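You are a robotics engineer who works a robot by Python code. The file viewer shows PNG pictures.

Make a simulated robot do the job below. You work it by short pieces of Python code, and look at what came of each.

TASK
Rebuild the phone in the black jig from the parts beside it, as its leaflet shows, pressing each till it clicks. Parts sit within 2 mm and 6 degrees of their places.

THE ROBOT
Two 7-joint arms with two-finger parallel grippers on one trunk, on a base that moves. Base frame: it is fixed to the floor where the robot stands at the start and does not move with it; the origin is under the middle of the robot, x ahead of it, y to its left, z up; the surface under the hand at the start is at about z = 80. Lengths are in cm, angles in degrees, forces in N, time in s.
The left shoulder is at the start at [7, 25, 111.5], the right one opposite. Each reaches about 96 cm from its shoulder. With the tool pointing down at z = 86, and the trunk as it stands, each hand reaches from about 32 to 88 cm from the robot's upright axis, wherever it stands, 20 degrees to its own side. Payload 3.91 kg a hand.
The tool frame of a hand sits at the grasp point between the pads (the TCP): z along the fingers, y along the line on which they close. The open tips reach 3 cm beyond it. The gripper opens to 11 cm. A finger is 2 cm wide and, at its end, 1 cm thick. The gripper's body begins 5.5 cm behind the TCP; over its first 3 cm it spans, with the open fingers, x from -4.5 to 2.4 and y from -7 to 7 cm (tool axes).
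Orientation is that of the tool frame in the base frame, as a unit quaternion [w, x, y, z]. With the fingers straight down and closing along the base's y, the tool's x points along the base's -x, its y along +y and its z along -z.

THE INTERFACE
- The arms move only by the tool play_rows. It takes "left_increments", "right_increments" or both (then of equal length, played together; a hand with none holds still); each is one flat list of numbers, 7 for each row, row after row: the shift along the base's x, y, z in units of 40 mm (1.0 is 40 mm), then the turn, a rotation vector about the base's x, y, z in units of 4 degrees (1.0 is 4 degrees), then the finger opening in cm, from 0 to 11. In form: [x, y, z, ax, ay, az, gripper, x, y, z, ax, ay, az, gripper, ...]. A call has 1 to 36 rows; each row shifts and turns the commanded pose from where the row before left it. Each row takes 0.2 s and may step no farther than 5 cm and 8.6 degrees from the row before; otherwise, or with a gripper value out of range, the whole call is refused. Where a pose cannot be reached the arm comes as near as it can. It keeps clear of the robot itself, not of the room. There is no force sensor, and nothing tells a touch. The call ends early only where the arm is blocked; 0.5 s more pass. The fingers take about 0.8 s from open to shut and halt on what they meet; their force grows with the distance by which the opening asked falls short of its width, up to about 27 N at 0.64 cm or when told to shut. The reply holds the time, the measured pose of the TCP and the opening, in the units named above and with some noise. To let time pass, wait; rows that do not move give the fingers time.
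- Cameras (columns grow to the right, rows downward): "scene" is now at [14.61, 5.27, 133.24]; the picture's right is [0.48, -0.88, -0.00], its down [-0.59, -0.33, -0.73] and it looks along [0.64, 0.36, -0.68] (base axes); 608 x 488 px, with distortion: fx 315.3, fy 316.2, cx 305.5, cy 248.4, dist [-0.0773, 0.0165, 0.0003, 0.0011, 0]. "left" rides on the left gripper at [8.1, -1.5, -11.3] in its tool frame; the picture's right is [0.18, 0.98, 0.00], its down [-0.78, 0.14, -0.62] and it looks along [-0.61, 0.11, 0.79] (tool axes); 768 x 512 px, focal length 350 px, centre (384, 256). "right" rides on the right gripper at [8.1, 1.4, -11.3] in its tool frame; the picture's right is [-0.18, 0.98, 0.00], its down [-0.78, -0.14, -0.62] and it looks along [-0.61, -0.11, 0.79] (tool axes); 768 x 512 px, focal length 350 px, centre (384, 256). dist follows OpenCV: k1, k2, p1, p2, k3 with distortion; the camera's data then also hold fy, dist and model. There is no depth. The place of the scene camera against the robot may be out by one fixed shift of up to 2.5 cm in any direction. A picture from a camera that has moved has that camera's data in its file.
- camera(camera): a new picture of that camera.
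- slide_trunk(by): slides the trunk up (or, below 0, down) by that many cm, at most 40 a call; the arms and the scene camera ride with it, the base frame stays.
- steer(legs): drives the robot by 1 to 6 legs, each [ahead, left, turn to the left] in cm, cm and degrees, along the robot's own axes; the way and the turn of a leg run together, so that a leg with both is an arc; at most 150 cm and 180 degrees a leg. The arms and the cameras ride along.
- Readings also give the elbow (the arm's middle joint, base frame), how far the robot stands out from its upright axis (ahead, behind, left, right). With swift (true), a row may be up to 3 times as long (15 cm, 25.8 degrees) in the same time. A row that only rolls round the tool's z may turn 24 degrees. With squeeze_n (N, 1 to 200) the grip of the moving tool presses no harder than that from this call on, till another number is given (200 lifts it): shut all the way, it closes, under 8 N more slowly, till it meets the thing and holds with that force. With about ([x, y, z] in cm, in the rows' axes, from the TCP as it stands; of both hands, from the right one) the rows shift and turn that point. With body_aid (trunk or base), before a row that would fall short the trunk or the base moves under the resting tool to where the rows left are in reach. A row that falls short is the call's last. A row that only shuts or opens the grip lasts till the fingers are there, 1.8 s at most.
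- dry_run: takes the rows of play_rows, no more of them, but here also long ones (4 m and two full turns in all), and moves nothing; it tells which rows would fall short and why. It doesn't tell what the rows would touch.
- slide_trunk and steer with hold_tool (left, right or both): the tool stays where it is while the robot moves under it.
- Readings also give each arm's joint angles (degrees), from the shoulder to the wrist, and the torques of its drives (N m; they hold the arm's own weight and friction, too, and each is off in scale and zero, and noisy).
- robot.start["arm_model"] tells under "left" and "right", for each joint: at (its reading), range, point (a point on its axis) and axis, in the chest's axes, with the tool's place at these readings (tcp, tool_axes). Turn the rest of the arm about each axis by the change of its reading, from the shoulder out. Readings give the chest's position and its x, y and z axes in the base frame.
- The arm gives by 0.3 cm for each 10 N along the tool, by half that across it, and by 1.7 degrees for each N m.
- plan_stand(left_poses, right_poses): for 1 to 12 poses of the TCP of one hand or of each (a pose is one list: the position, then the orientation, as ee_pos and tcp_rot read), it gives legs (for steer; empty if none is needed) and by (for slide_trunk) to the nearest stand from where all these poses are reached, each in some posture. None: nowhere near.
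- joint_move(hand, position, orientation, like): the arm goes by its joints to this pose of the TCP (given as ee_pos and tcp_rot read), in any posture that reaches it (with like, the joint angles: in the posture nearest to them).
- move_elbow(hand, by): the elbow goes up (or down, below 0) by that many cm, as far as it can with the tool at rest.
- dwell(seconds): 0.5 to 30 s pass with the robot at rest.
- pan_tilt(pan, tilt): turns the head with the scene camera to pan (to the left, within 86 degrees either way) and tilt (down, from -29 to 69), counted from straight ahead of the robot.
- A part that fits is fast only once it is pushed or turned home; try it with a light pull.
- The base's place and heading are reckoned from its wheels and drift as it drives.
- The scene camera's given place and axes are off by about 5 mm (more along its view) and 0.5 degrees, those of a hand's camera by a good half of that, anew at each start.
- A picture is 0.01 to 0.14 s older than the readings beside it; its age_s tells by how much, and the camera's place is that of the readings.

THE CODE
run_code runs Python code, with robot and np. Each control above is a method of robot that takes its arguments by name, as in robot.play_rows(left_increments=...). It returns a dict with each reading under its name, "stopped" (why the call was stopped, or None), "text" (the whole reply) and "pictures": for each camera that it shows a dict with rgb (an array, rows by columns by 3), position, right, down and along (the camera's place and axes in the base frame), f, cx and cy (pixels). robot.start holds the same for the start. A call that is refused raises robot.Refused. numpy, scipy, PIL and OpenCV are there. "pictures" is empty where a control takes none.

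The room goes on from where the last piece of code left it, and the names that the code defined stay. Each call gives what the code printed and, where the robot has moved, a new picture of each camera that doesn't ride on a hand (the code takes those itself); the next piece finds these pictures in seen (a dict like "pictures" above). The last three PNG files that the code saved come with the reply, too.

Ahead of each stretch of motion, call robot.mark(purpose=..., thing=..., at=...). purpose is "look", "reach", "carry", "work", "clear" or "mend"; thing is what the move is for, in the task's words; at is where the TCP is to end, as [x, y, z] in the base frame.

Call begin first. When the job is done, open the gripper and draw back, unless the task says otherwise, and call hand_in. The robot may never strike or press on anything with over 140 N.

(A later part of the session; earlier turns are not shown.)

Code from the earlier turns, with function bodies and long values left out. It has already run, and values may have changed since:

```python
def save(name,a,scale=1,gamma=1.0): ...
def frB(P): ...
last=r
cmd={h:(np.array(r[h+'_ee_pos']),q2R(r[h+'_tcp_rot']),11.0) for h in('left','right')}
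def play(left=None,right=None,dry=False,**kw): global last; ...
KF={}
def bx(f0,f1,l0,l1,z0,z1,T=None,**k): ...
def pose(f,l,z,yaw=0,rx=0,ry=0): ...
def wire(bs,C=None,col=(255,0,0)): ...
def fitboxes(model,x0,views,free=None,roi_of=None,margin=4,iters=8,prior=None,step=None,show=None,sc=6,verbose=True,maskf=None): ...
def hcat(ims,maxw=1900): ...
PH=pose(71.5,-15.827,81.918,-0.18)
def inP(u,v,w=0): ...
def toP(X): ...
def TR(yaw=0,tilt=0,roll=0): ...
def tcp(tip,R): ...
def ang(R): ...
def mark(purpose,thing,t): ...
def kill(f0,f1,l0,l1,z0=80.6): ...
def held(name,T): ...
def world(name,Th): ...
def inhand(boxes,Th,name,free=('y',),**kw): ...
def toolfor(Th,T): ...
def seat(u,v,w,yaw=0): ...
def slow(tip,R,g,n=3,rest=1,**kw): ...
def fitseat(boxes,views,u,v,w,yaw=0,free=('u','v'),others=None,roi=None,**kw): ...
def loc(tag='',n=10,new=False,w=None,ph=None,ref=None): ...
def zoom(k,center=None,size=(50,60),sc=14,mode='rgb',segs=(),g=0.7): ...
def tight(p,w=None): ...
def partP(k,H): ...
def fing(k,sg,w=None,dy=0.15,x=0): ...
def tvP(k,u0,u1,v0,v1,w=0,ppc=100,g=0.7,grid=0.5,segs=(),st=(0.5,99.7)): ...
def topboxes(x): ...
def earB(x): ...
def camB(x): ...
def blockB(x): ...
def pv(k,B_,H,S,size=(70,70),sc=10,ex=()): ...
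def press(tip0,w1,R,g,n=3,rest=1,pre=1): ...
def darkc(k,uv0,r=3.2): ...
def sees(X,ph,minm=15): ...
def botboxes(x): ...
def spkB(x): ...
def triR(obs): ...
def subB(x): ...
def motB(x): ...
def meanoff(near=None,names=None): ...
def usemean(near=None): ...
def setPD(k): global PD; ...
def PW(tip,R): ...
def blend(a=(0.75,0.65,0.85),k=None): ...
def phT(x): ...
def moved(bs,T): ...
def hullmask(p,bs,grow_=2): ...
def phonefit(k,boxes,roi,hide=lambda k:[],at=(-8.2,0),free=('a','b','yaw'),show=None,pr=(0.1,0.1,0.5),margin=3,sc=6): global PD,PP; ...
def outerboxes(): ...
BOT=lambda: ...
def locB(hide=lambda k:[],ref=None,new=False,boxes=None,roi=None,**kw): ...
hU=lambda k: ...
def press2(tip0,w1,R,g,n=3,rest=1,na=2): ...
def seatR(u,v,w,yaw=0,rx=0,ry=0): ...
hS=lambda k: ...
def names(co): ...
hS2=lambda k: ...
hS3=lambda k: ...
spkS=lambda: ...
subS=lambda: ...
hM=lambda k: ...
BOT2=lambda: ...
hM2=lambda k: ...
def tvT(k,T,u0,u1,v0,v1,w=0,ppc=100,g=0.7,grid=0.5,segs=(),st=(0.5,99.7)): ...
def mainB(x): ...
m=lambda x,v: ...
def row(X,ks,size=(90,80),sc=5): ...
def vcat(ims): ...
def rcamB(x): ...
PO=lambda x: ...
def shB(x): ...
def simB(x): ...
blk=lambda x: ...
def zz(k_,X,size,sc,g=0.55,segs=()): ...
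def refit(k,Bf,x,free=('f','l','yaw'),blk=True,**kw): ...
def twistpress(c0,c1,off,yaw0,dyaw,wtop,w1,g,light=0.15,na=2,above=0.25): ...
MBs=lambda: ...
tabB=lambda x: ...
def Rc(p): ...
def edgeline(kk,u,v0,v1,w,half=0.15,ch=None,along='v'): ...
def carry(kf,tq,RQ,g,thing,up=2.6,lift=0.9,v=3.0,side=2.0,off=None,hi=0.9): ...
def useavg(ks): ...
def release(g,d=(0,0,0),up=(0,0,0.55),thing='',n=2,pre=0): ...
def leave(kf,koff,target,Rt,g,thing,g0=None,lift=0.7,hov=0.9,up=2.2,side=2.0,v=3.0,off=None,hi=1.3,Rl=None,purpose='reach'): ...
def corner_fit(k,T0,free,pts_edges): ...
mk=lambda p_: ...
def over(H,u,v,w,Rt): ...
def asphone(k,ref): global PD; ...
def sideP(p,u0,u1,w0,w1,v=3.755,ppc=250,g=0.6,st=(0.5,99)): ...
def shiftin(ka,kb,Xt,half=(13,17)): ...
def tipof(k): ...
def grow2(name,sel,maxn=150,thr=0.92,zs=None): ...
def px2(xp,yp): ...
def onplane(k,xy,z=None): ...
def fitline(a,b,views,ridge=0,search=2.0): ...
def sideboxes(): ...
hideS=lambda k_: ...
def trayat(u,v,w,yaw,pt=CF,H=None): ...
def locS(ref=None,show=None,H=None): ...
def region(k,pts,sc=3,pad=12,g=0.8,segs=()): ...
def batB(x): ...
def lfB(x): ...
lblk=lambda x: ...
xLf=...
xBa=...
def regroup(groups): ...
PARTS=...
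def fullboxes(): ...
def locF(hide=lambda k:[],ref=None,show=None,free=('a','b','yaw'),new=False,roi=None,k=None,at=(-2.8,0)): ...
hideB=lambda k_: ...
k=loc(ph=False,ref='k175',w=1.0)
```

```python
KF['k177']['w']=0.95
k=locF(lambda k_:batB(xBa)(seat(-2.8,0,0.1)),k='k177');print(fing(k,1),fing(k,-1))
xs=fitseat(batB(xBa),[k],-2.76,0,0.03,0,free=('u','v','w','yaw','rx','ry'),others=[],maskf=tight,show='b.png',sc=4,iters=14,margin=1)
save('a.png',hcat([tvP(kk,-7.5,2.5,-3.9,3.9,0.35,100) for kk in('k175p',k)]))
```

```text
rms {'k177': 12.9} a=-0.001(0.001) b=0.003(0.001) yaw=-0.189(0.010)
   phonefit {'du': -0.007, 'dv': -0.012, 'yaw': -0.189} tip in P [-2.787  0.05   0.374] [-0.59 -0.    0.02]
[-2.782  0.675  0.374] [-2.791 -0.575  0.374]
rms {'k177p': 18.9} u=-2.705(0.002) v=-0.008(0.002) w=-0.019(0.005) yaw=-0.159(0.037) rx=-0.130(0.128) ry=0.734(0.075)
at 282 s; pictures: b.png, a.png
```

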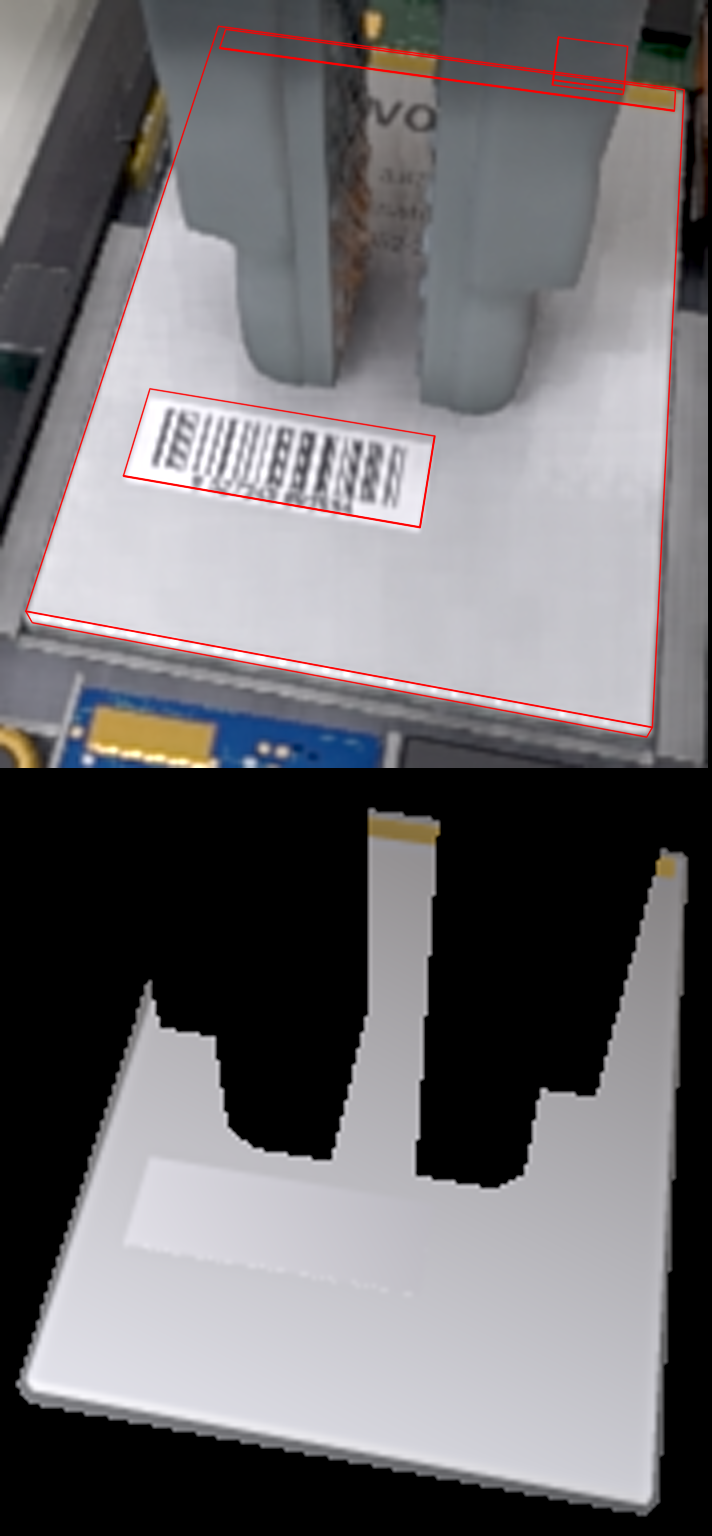

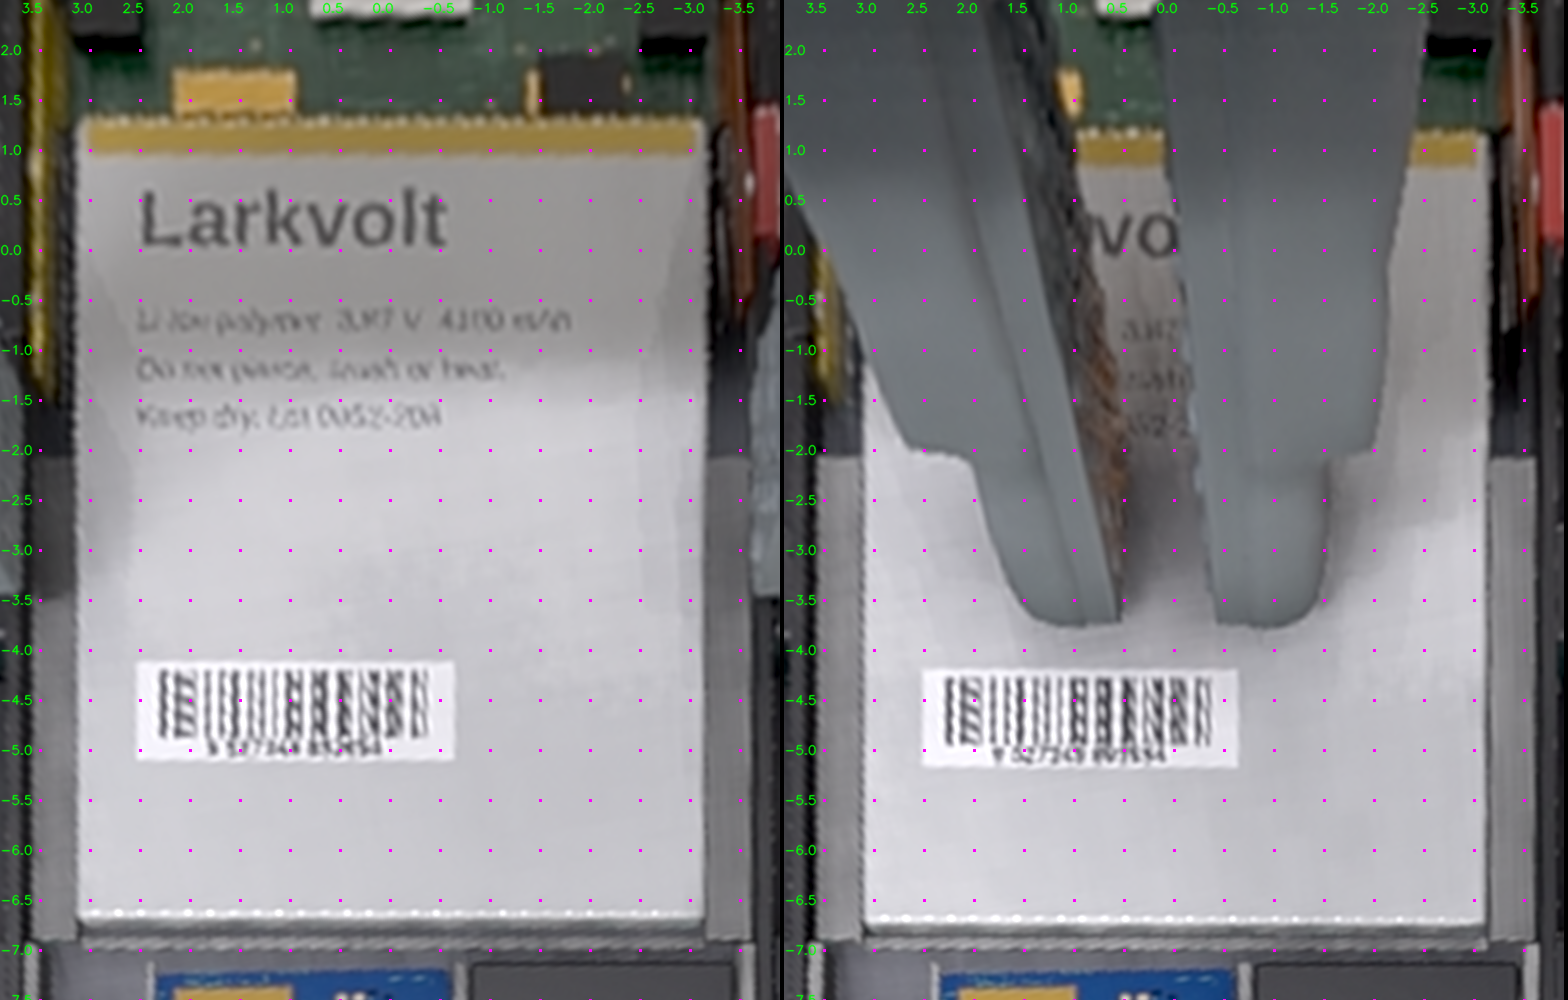

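```python
def lfB(x):
    def f(T):
        L=x['L']/2;W=x['W']/2;H=x['H']
        return [bx(-L,L,-W,W,H-x['th'],H,T,g=0),bx(-L-x['e'],-L+x['cl'],-x['cw']/2,x['cw']/2,x['c0'],H-0.02,T,g=1),bx(L-x['cl'],L+x['e'],-x['cw']/2,x['cw']/2,x['c0'],H-0.02,T,g=2)]
    return f
x0=dict(xLf,th=0.04,e=0.0,c0=0.0,cl=0.5,L=9.75,H=0.21,ry=0);x0.pop('c1')
xLf=fitboxes(lambda x,v:lfB(x)(PO(x))+lblk(x),x0,['k100','k40','k159','k151','k169','k171'],free=[a for a in x0 if a not in('z','rx','th','c0')],iters=12,margin=3,maskf=tight)
Tn=PO(xLf)
ims=[]
for kk in('k100','k40','k159','k152','k171'):
    ims.append(vcat([zoom(kk,center=Tn[0]+Tn[1]@[s_*4.5,0,0.1],size=(50,44),sc=7,segs=sg) for s_ in(1,-1) for sg in((),wire(lfB(xLf)(Tn),KF[kk]['C']))]) if kk not in('k171',) else vcat([zoom(kk,center=Tn[0]+Tn[1]@[-4.5,0,0.1],size=(50,44),sc=7)]))
save('a.png',hcat(ims))
```

```text
rms {'k100': 9.5, 'k40': 11.2, 'k159': 9.7, 'k151': 8.5, 'k169': 8.7, 'k171': 8.6} f=79.841(0.002) l=4.529(0.001) yaw=-0.047(0.013) ry=0.304(0.021) L=9.791(0.004) W=1.008(0.001) H=0.213(0.001) e=0.015(0.004) cl=0.503(0.009) cw=1.153(0.005) nf=75.344(0.002) nL=0.904(0.003) ff=84.202(0.010) pl=-0.015(0.002) pW=0.914(0.003)
at 282 s; pictures: a.png
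```

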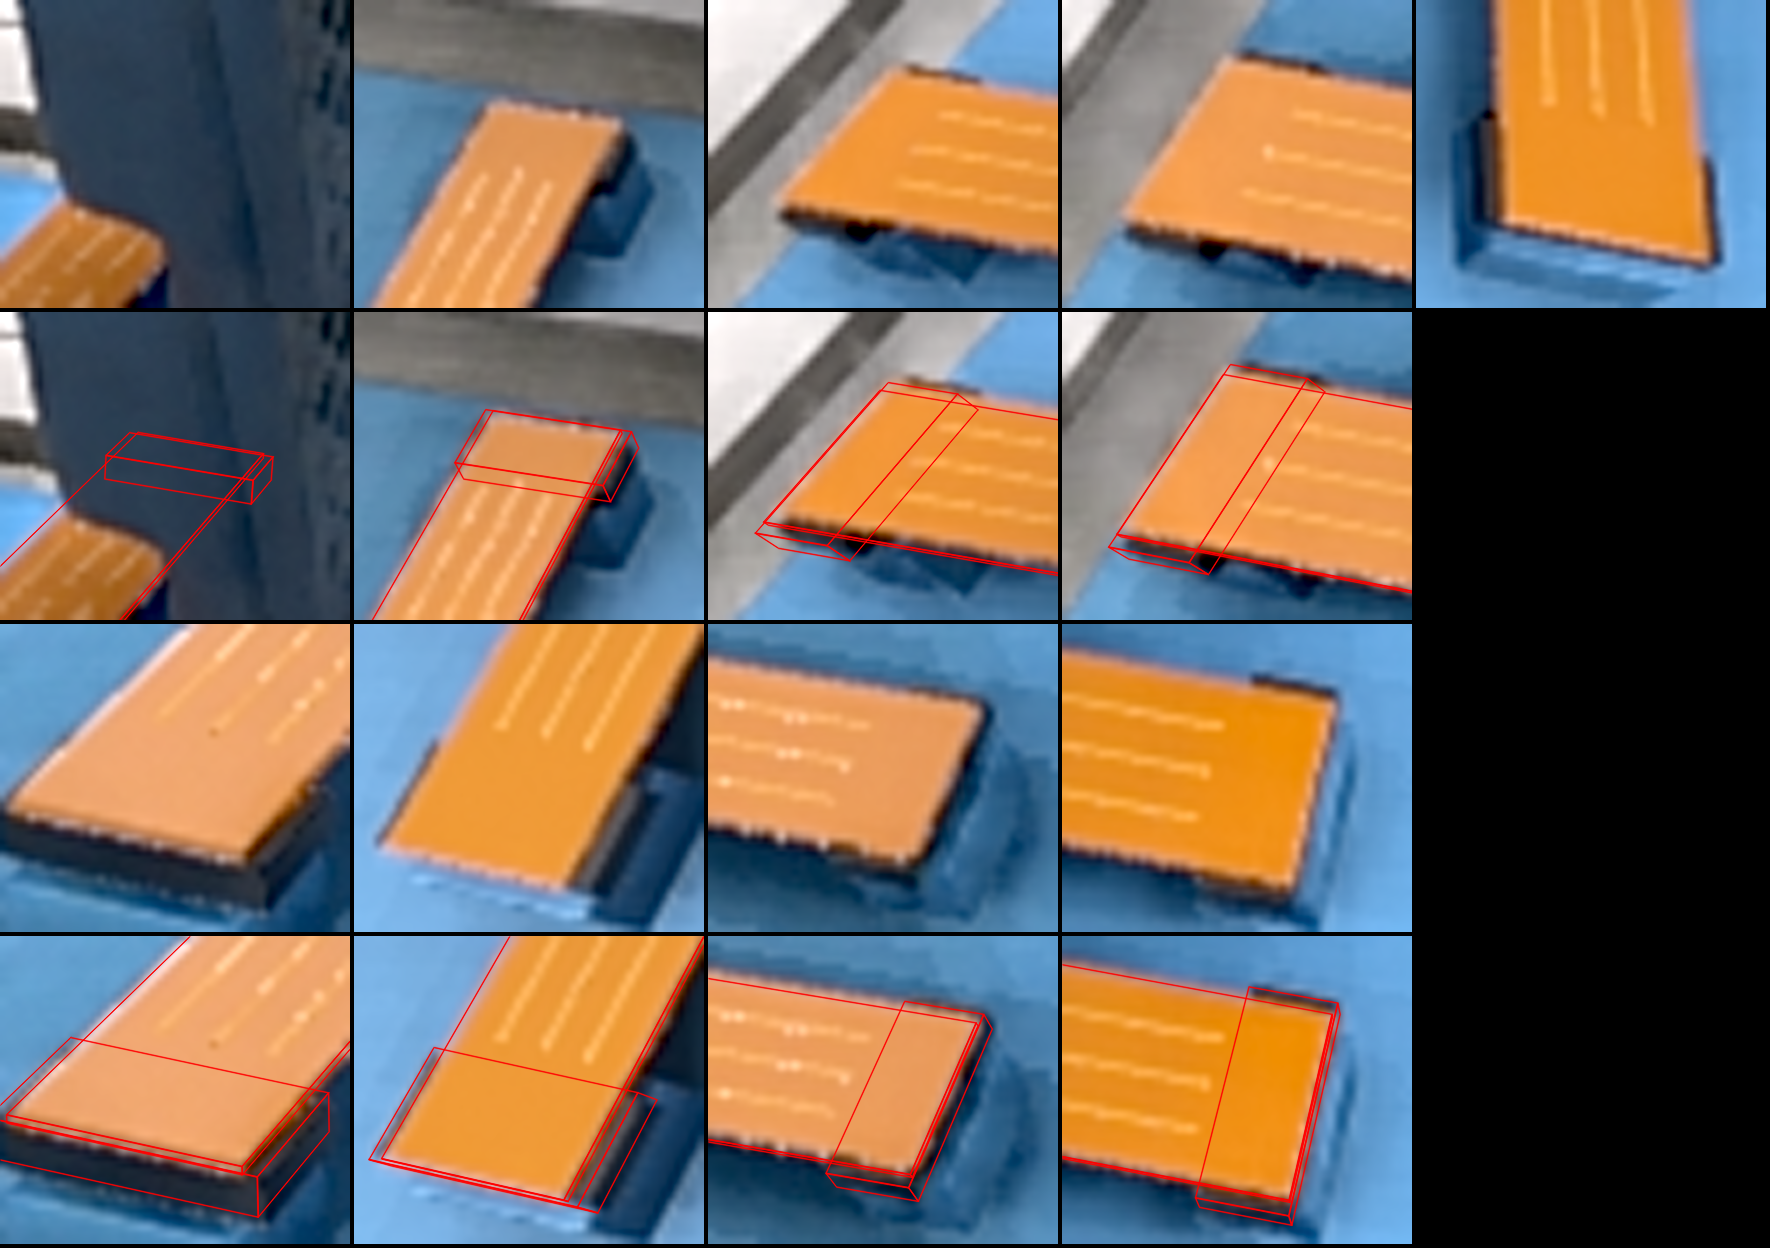

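```python
PARTS['bat']=batB(xBa)(seat(-2.78,0,0.02))
Rg=TR(-0.1);gL=np.array([79.84,4.525,81.06])
cmd['left']=(cmd['left'][0],cmd['left'][1],1.0)
leave('k177','k175',gL,Rg,1.9,'long flex',g0=1.0,up=1.8,off=['k169','k170','k171','k91','k92'],hov=0.9,hi=1.2)
k=loc(ph=False);p=KF[k]
y=refit(k,lfB,xLf,blk=False,show='b.png',sc=4);T_=PO(y);print('tip in part',(T_[1].T@(p['tip']-T_[0])).round(3),ang(T_[1].T@p['R']).round(2))
save('a.png',KF[k]['rgb'][::-1,::-1],2,0.8)
```

```text
k178 t 284.8 n 68 chi 1.19 tip [79.652  4.592 81.96 ] ypr [ 0.   -0.1   0.16] true-cmd [ 0.054 -0.46   0.083] vs prior [ 0.11 -0.11 -0.05] w 1.79 F 
rms {'k178': 7.2} f=79.851(0.004) l=4.503(0.001) yaw=-0.171(0.024)
tip in part [-0.204  0.089  0.869] [0.17 0.2  0.16]
at 285 s; pictures: scene, b.png, a.png
```

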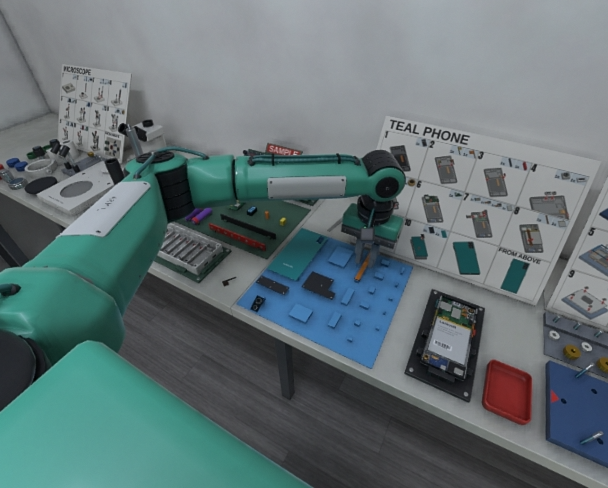

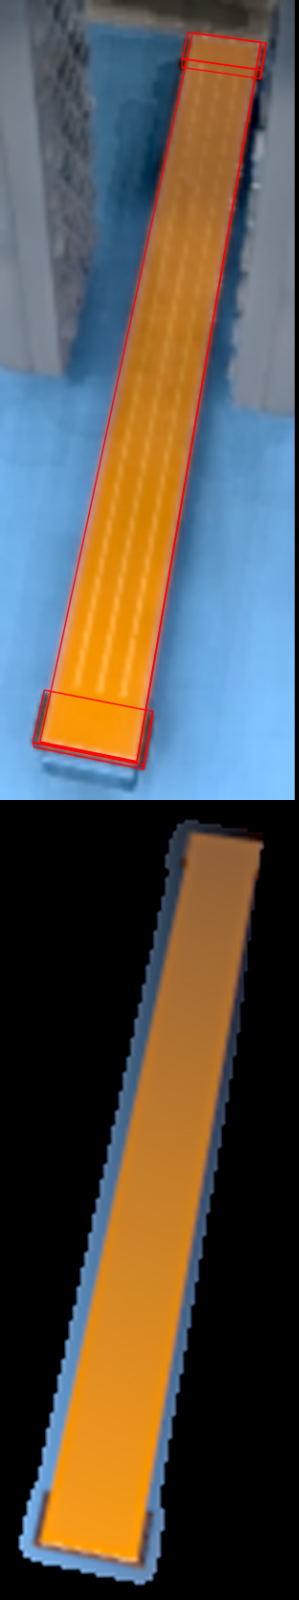

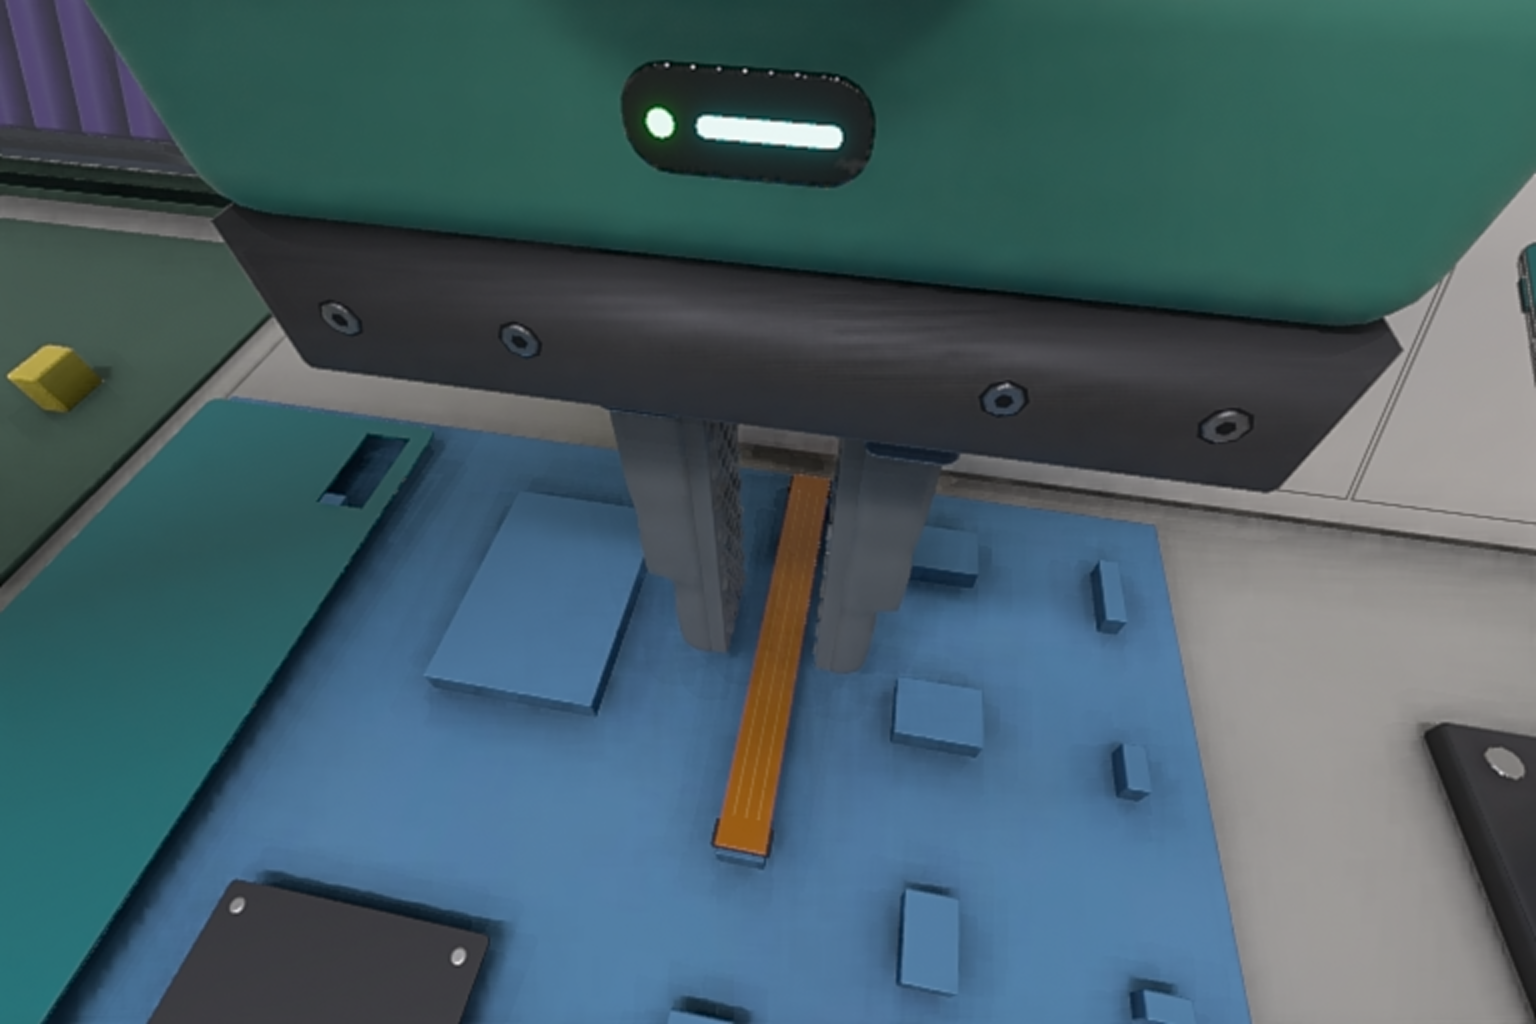

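```python
gL=np.array([79.84,4.505,81.07]);Rg=TR(-0.15)
blend();slow(gL,Rg,1.5,n=3,rest=1)
k=loc(ph=False);p=KF[k]
y=refit(k,lfB,xLf,blk=False);T_=PO(y);print('tip in part',(T_[1].T@(p['tip']-T_[0])).round(3),ang(T_[1].T@p['R']).round(2))
xLf=fitboxes(lambda x,v:lfB(x)(PO(x))+lblk(x),xLf,['k100','k40','k151','k169','k178',k],free=['f','l','yaw','ry','L','W','H','cl','cw','e'],iters=6,margin=3,maskf=tight)
```

```text
k179 t 285.8 n 57 chi 1.09 tip [79.983  4.475 81.164] ypr [-0.01  0.08 -0.22] true-cmd [ 0.232 -0.491  0.192] vs prior [-0.03 -0.07  0.06] w 1.51 F 
rms {'k179': 8.7} f=79.856(0.004) l=4.505(0.002) yaw=-0.169(0.029)
tip in part [ 0.126 -0.03   0.075] [ 0.16  0.39 -0.22]
rms {'k100': 8.6, 'k40': 10.5, 'k151': 8.8, 'k169': 8.3, 'k178': 7.7, 'k179': 8.9} f=79.847(0.002) l=4.524(0.001) yaw=0.016(0.012) ry=0.493(0.023) L=9.814(0.003) W=1.004(0.001) H=0.206(0.001) cl=0.501(0.008) cw=1.159(0.005) e=0.008(0.003)
at 286 s; pictures: scene
```

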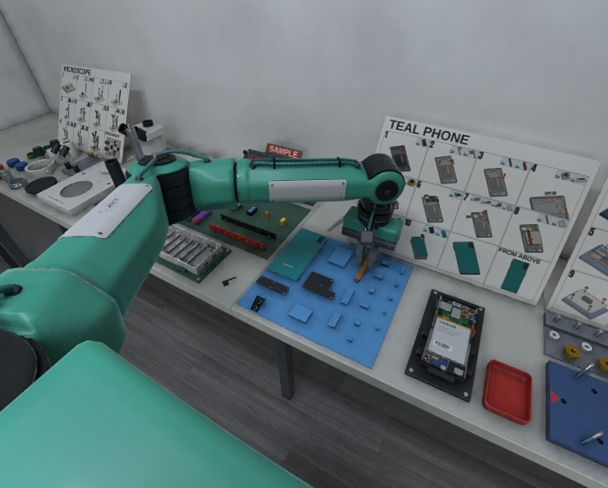

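```python
c=cmd['left'];p_=c[0]+frB(np.array([-0.06,0.025,-0.085]))
play([(p_,c[1],1.5),(p_,c[1],1.5),(p_,c[1],0.4)],squeeze_n=7.5)
k=loc(ph=False);p=KF[k]
y=refit(k,lfB,xLf,blk=False,show='b.png',sc=4);T_=PO(y);print('tip in part',(T_[1].T@(p['tip']-T_[0])).round(3),ang(T_[1].T@p['R']).round(2))
for kk in('k179',k): y6=refit(kk,lfB,xLf,blk=False,free=('f','l','z','yaw','ry'),iters=12)
save('a.png',hcat([zoom(kk,center=T_[0]+[-1.5,0,0],size=(80,220),sc=5) for kk in('k179',k)]))
```

```text
k180 t 286.9 n 55 chi 1.28 tip [79.987  4.515 81.067] ypr [ 0.04 -0.15 -0.1 ] true-cmd [ 0.308 -0.481  0.18 ] vs prior [ 0.02 -0.06 -0.01] w 0.9 F 
rms {'k180': 9.3} f=79.925(0.005) l=4.527(0.002) yaw=0.058(0.042)
tip in part [ 0.062 -0.012 -0.023] [-0.02  0.35 -0.1 ]
rms {'k179': 8.5} f=79.881(0.006) l=4.509(0.002) z=81.056(0.010) yaw=-0.217(0.032) ry=-0.344(0.113)
rms {'k180': 9.3} f=79.922(0.007) l=4.522(0.003) z=81.148(0.012) yaw=-0.008(0.046) ry=-0.118(0.167)
at 287 s; pictures: scene, b.png, a.png
```

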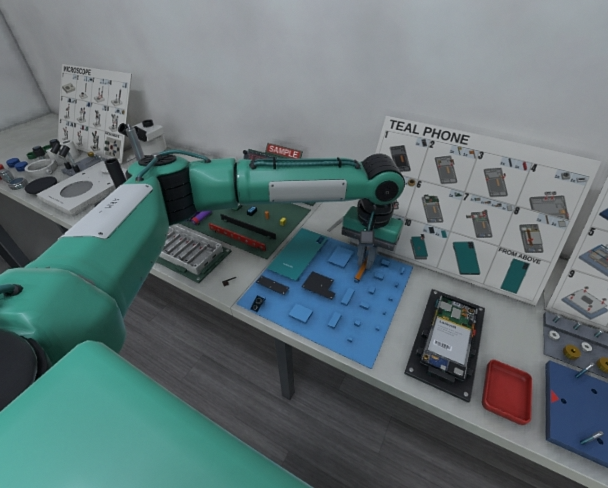

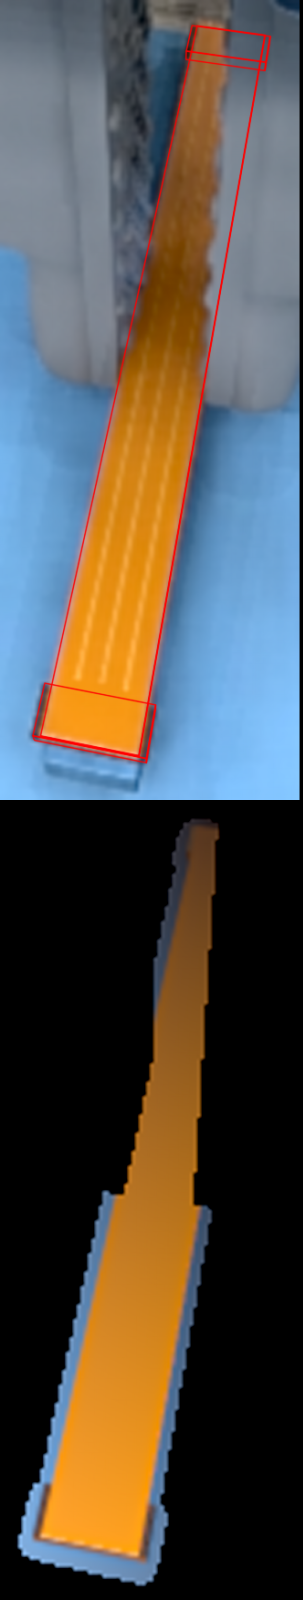

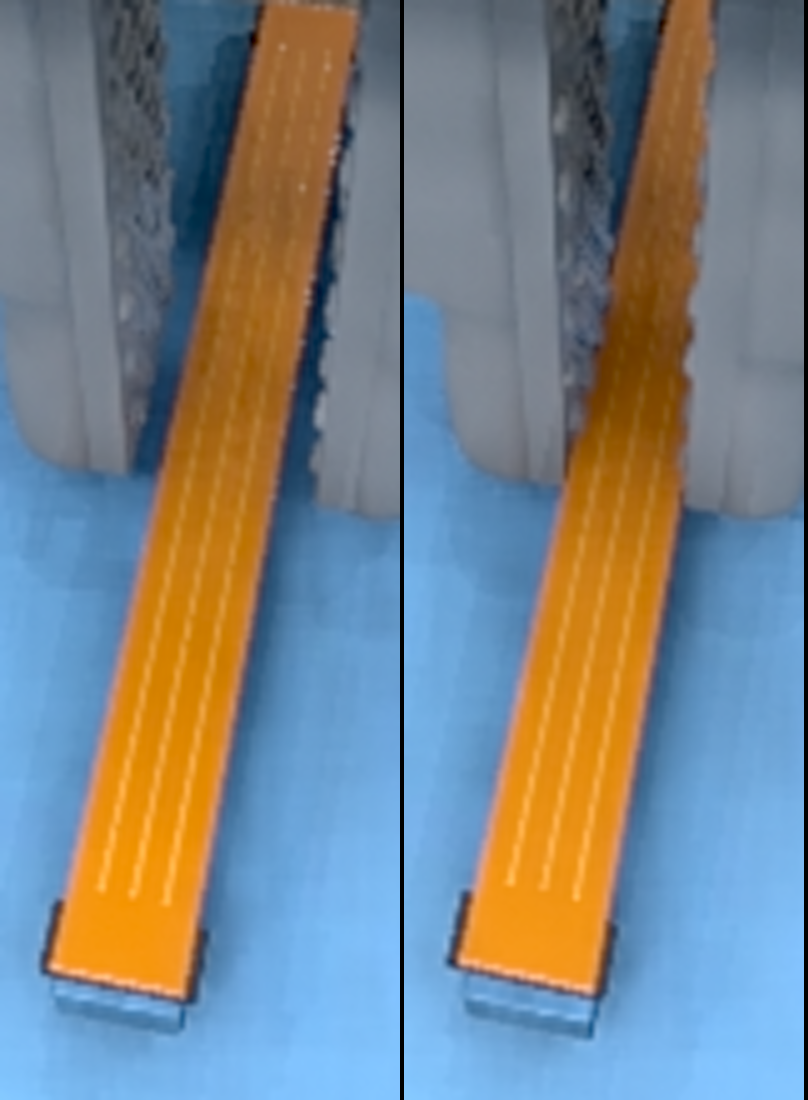

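```python
HL=held('k180',pose(79.915,4.522,81.155,0.0,0,-0.05));print(HL[0].round(3))
kill(74.6,85,3.8,5.3,81.0)
SL=seat(-2.905,1.60,0.23)
tq,RQ=toolfor(HL,seat(-2.905,1.60,1.15));print(toP(tq),ang(RQ))
carry('k180',tq,RQ,0.4,'long flex',up=2.4,hi=0.8,off=['k172','k173','k174','k175','k168','k127'])
hideL=lambda k_:lfB(xLf)(world(k_,HL))
k=locF(hideL);print(partP(k,HL))
HL2=inhand(lfB(xLf),HL,k,free=('x','y','z','yaw','ry'),maskf=tight,iters=10,margin=2,show='b.png',sc=4);print(partP(k,HL2))
save('a.png',KF[k]['rgb'][::-1,::-1][190:512,220:560],4,0.7)
```

```text
[0.072 0.007 2.912]
[-2.83340157  1.59323729  1.06181018] [-0.13936269 -0.19570558 -0.10484509]
k181 t 289.8 n 295 chi 1.37 tip [ 68.65  -14.163  82.932] ypr [-0.03 -0.02 -0.02] true-cmd [ 0.318 -0.352  0.128] vs prior [ 0.07 -0.    0.07] w 0.9 F 
rms {'k181': 11.0} a=-0.013(0.001) b=0.003(0.001) yaw=-0.248(0.011)
   phonefit {'du': -0.02, 'dv': -0.012, 'yaw': -0.248} tip in P [-2.842  1.654  1.014] [ 0.21 -0.02 -0.02]
(array([-2.914,  1.661,  1.102]), array([ 0.35, -0.18,  0.08]))
rms {'k181p': 14.0} x=0.039(0.005) y=0.015(0.004) z=0.028(0.015) yaw=-0.284(0.066) ry=-0.611(0.204)
(array([-2.953,  1.675,  1.075]), array([ 0.64, -0.79,  0.08]))
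at 290 s; pictures: scene, b.png, a.png
```

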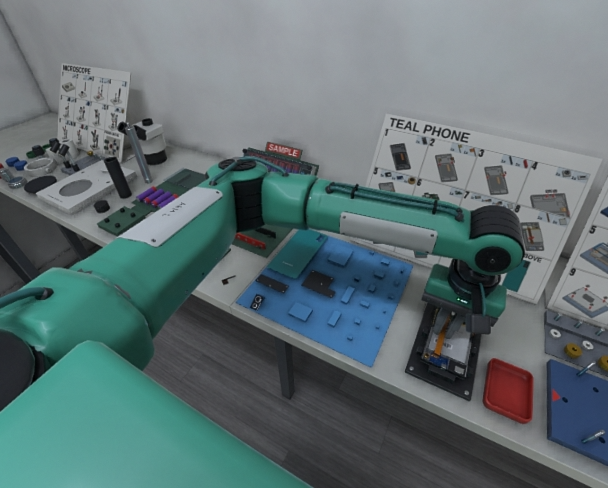

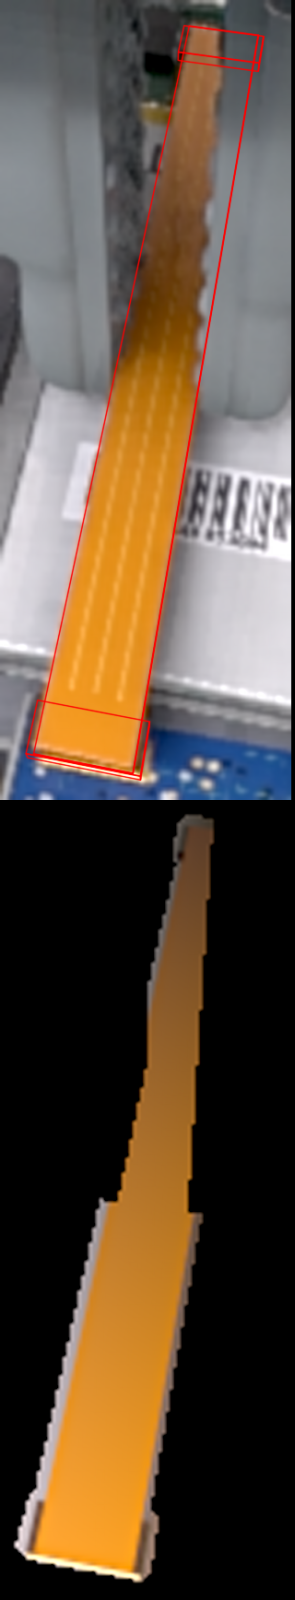

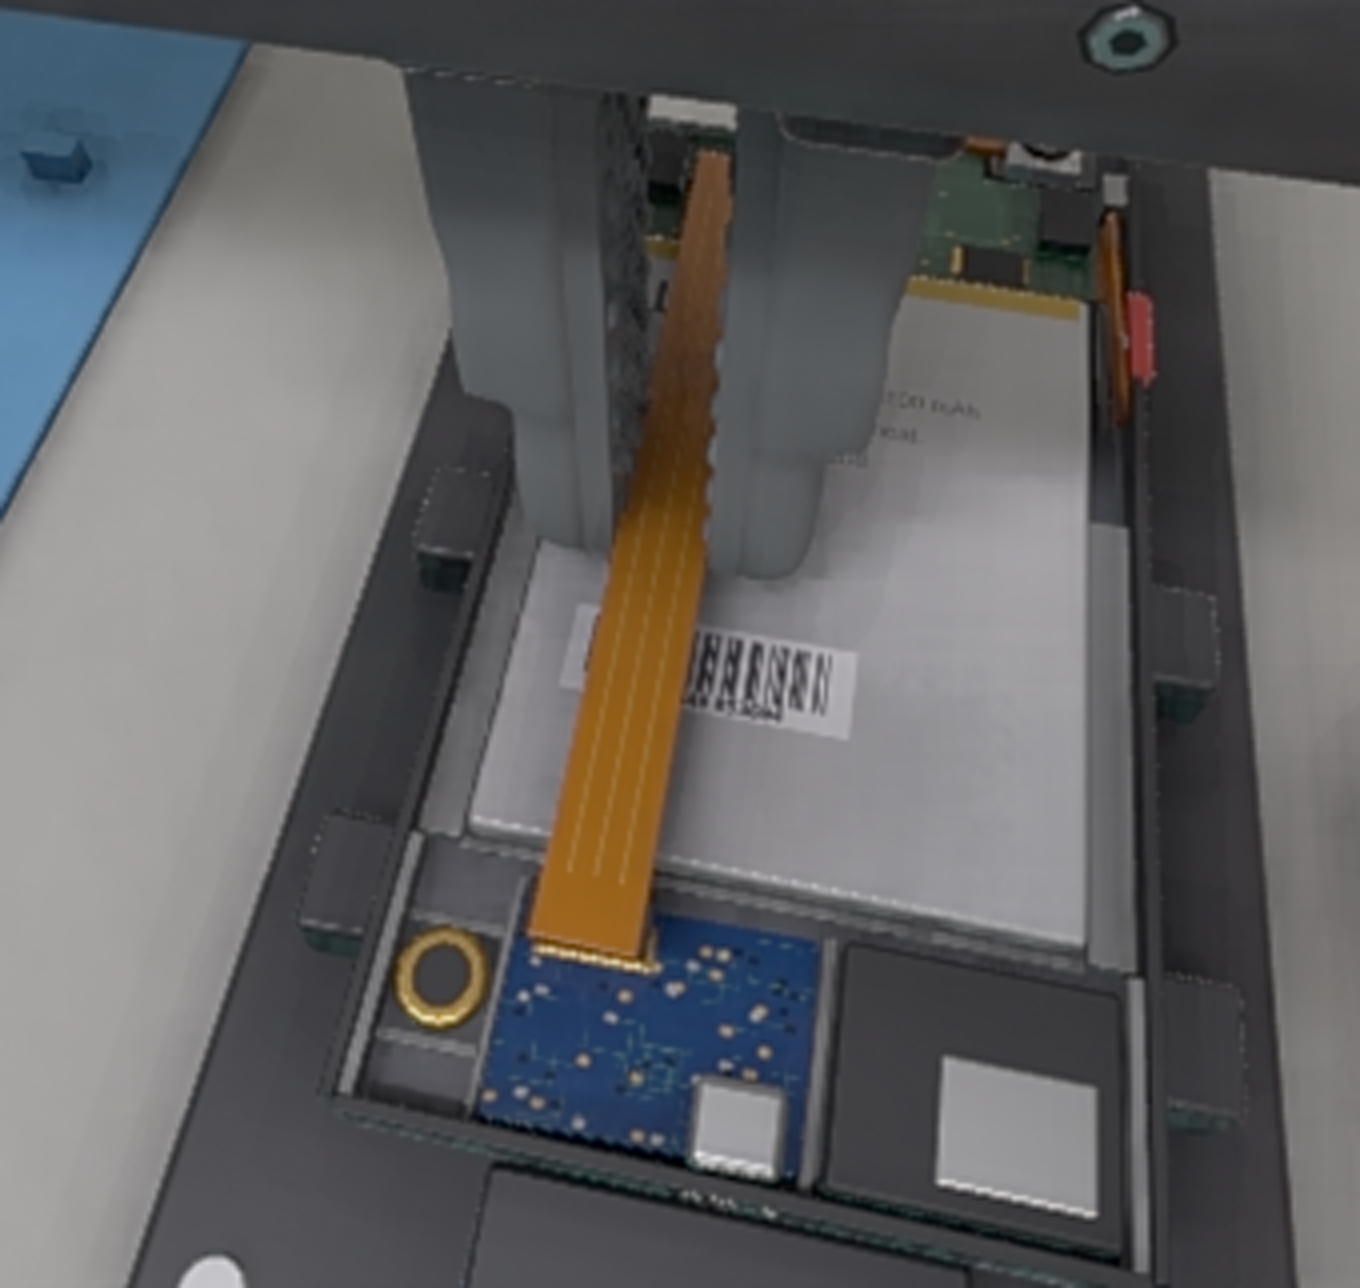

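```python
print(shiftin('k180','k181',HL[0]+HL[1]@[-4.1,0,0.2],(9,6)))
save('a.png',hcat([tvP(kk,-7.5,2.5,-3.9,0,0.35,130) for kk in('k175p','k177p','k181p')]))
tq,RQ=toolfor(HL,seat(-2.905,1.605,0.525,0.05));print(toP(tq))
blend();slow(tq,RQ,0.4,n=3,rest=1)
k=locF(hideL,ref='k181');print(partP(k,HL),fing(k,1,dy=0.4),fing(k,-1,dy=0.4))
save('b.png',hcat([zoom(k,center=inP(u_,1.6,0.3),size=(70,60),sc=10,segs=sg) for u_ in(-7.5,) for sg in((),wire(lfB(xLf)(world(k,HL)),KF[k]['C'])+wire(PARTS['sub'][1:2],KF[k]['C'],(0,255,0)))]))
```

```text
Traceback (most recent call last):
  File "code291", line 1, in <module>
    print(shiftin('k180','k181',HL[0]+HL[1]@[-4.1,0,0.2],(9,6)))
          ~~~~~~~^^^^^^^^^^^^^^^^^^^^^^^^^^^^^^^^^^^^^^^^^^^^^^
  File "code259", line 5, in shiftin
    w=np.eye(2,3,dtype=np.float32);cc,w=cv2.findTransformECC(A,B_,w,cv2.MOTION_TRANSLATION,(3,100,1e-6),None,1)
                                        ~~~~~~~~~~~~~~~~~~~~^^^^^^^^^^^^^^^^^^^^^^^^^^^^^^^^^^^^^^^^^^^^^^^^^^^
cv2.error: OpenCV(4.12.0) /io/opencv/modules/video/src/ecc.cpp:589: error: (-7:Iterations do not converge) The algorithm stopped before its convergence. The correlation is going to be minimized. Images may be uncorrelated or non-overlapped in function 'findTransformECC'
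at 290 s; pictures: none, as the robot has not moved
```

```python
save('a.png',hcat([tvP(kk,-7.5,2.5,-3.9,0,0.35,130) for kk in('k175p','k177p','k181p')]))
save('b.png',hcat([zoom(kk,center=world(kk,HL)[0]+world(kk,HL)[1]@[s_*4.5,0,0.2],size=(40,50),sc=11,segs=wire(lfB(xLf)(world(kk,HL))[:1],KF[kk]['C'])) for s_ in(-1,1) for kk in('k180','k181')]))
```

```text
at 290 s; pictures: a.png, b.png
```

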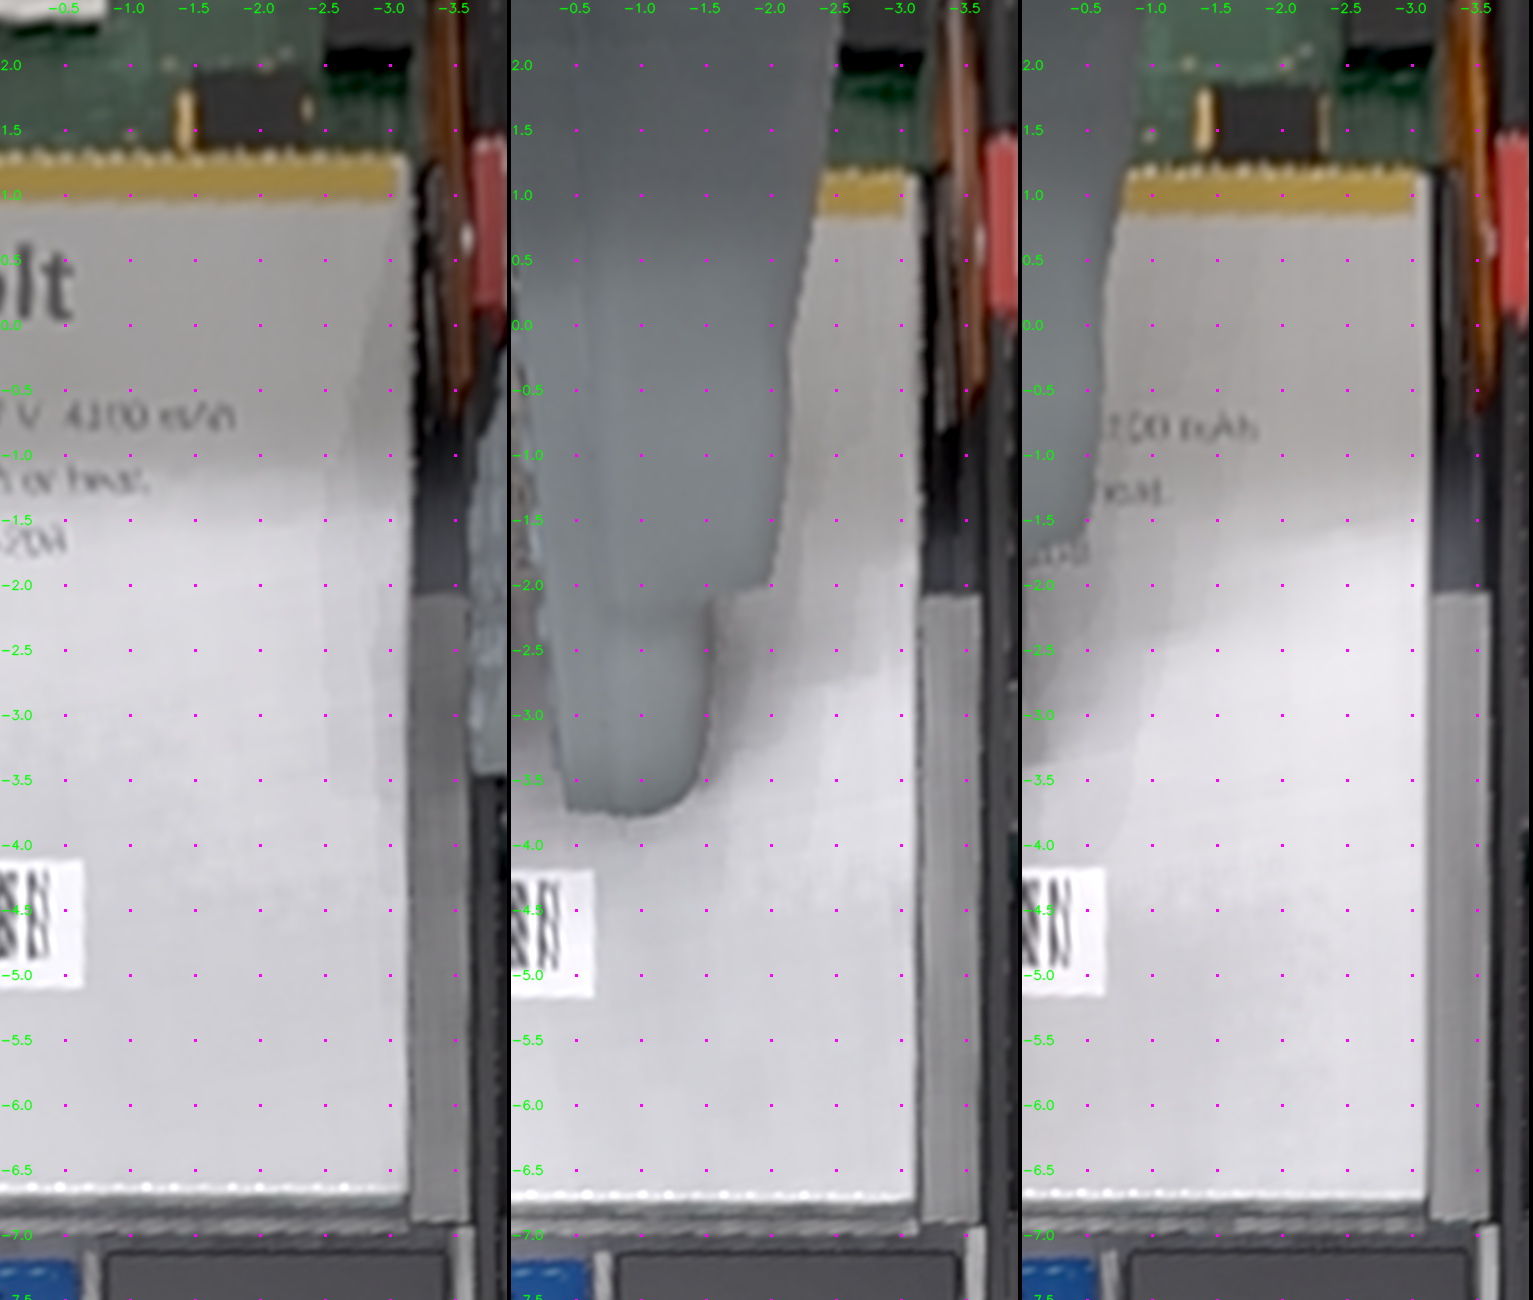

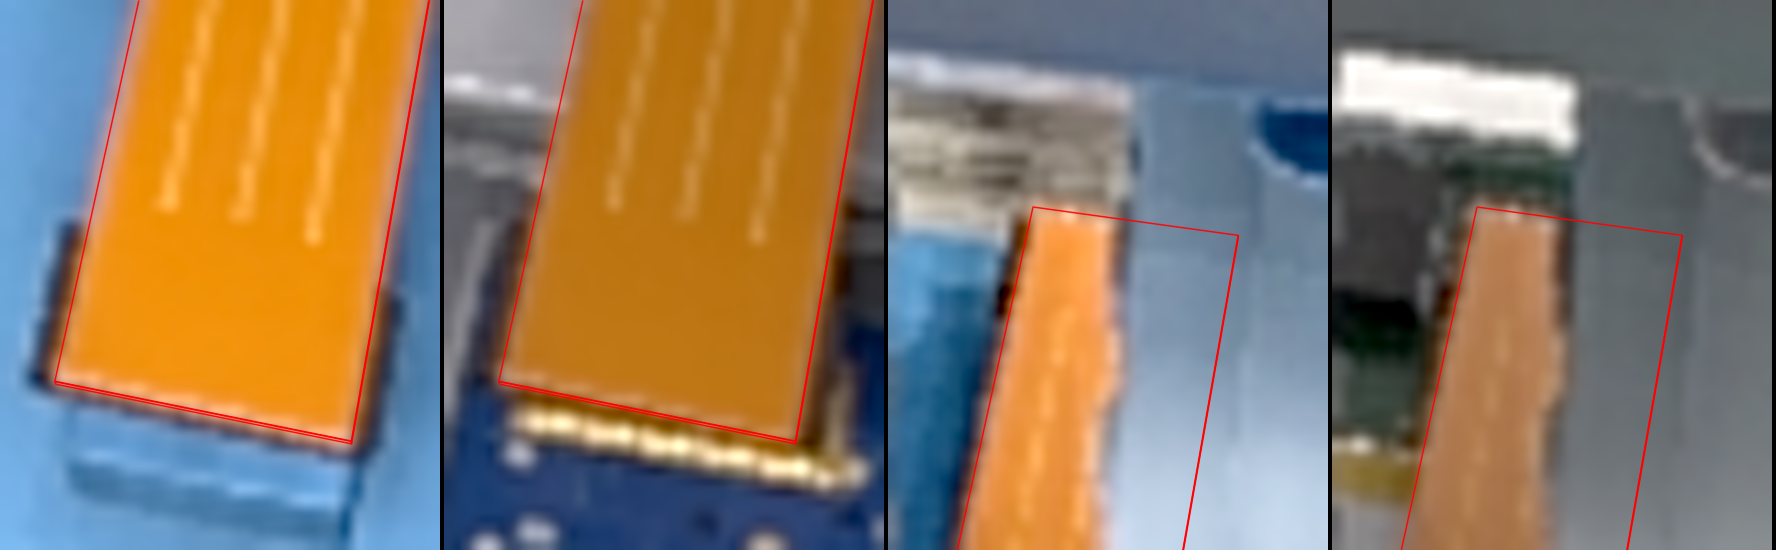

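```python
tq,RQ=toolfor(HL,seat(-2.90,1.605,0.525,0.05));print(toP(tq))
blend();slow(tq,RQ,0.4,n=3,rest=1)
k=locF(hideL,ref='k181');print(partP(k,HL),fing(k,1,dy=0.4),fing(k,-1,dy=0.4))
save('b.png',hcat([zoom(k,center=inP(u_,1.6,0.3),size=(70,60),sc=10,segs=sg) for u_ in(-7.5,) for sg in((),wire(lfB(xLf)(world(k,HL)),KF[k]['C'])+wire(PARTS['sub'][1:2],KF[k]['C'],(0,255,0)))]))
```

```text
[-2.8283957   1.59829977  0.43681018]
k182 t 290.6 n 306 chi 1.31 tip [ 68.769 -14.284  82.36 ] ypr [-0.55 -0.11  0.03] true-cmd [ 0.401 -0.454  0.143] vs prior [ 0.   -0.05  0.04] w 0.9 F [-0.5 -0.2  0.5]
rms {'k182': 11.2} a=0.001(0.000) b=-0.001(0.001) yaw=-0.253(0.009)
   phonefit {'du': -0.02, 'dv': -0.013, 'yaw': -0.253} tip in P [-2.723  1.536  0.442] [-0.3  -0.11  0.03]
(array([-2.795,  1.542,  0.53 ]), array([-0.16, -0.08,  0.13])) [-2.721  2.386  0.442] [-2.725  0.686  0.442]
at 291 s; pictures: scene, b.png
```

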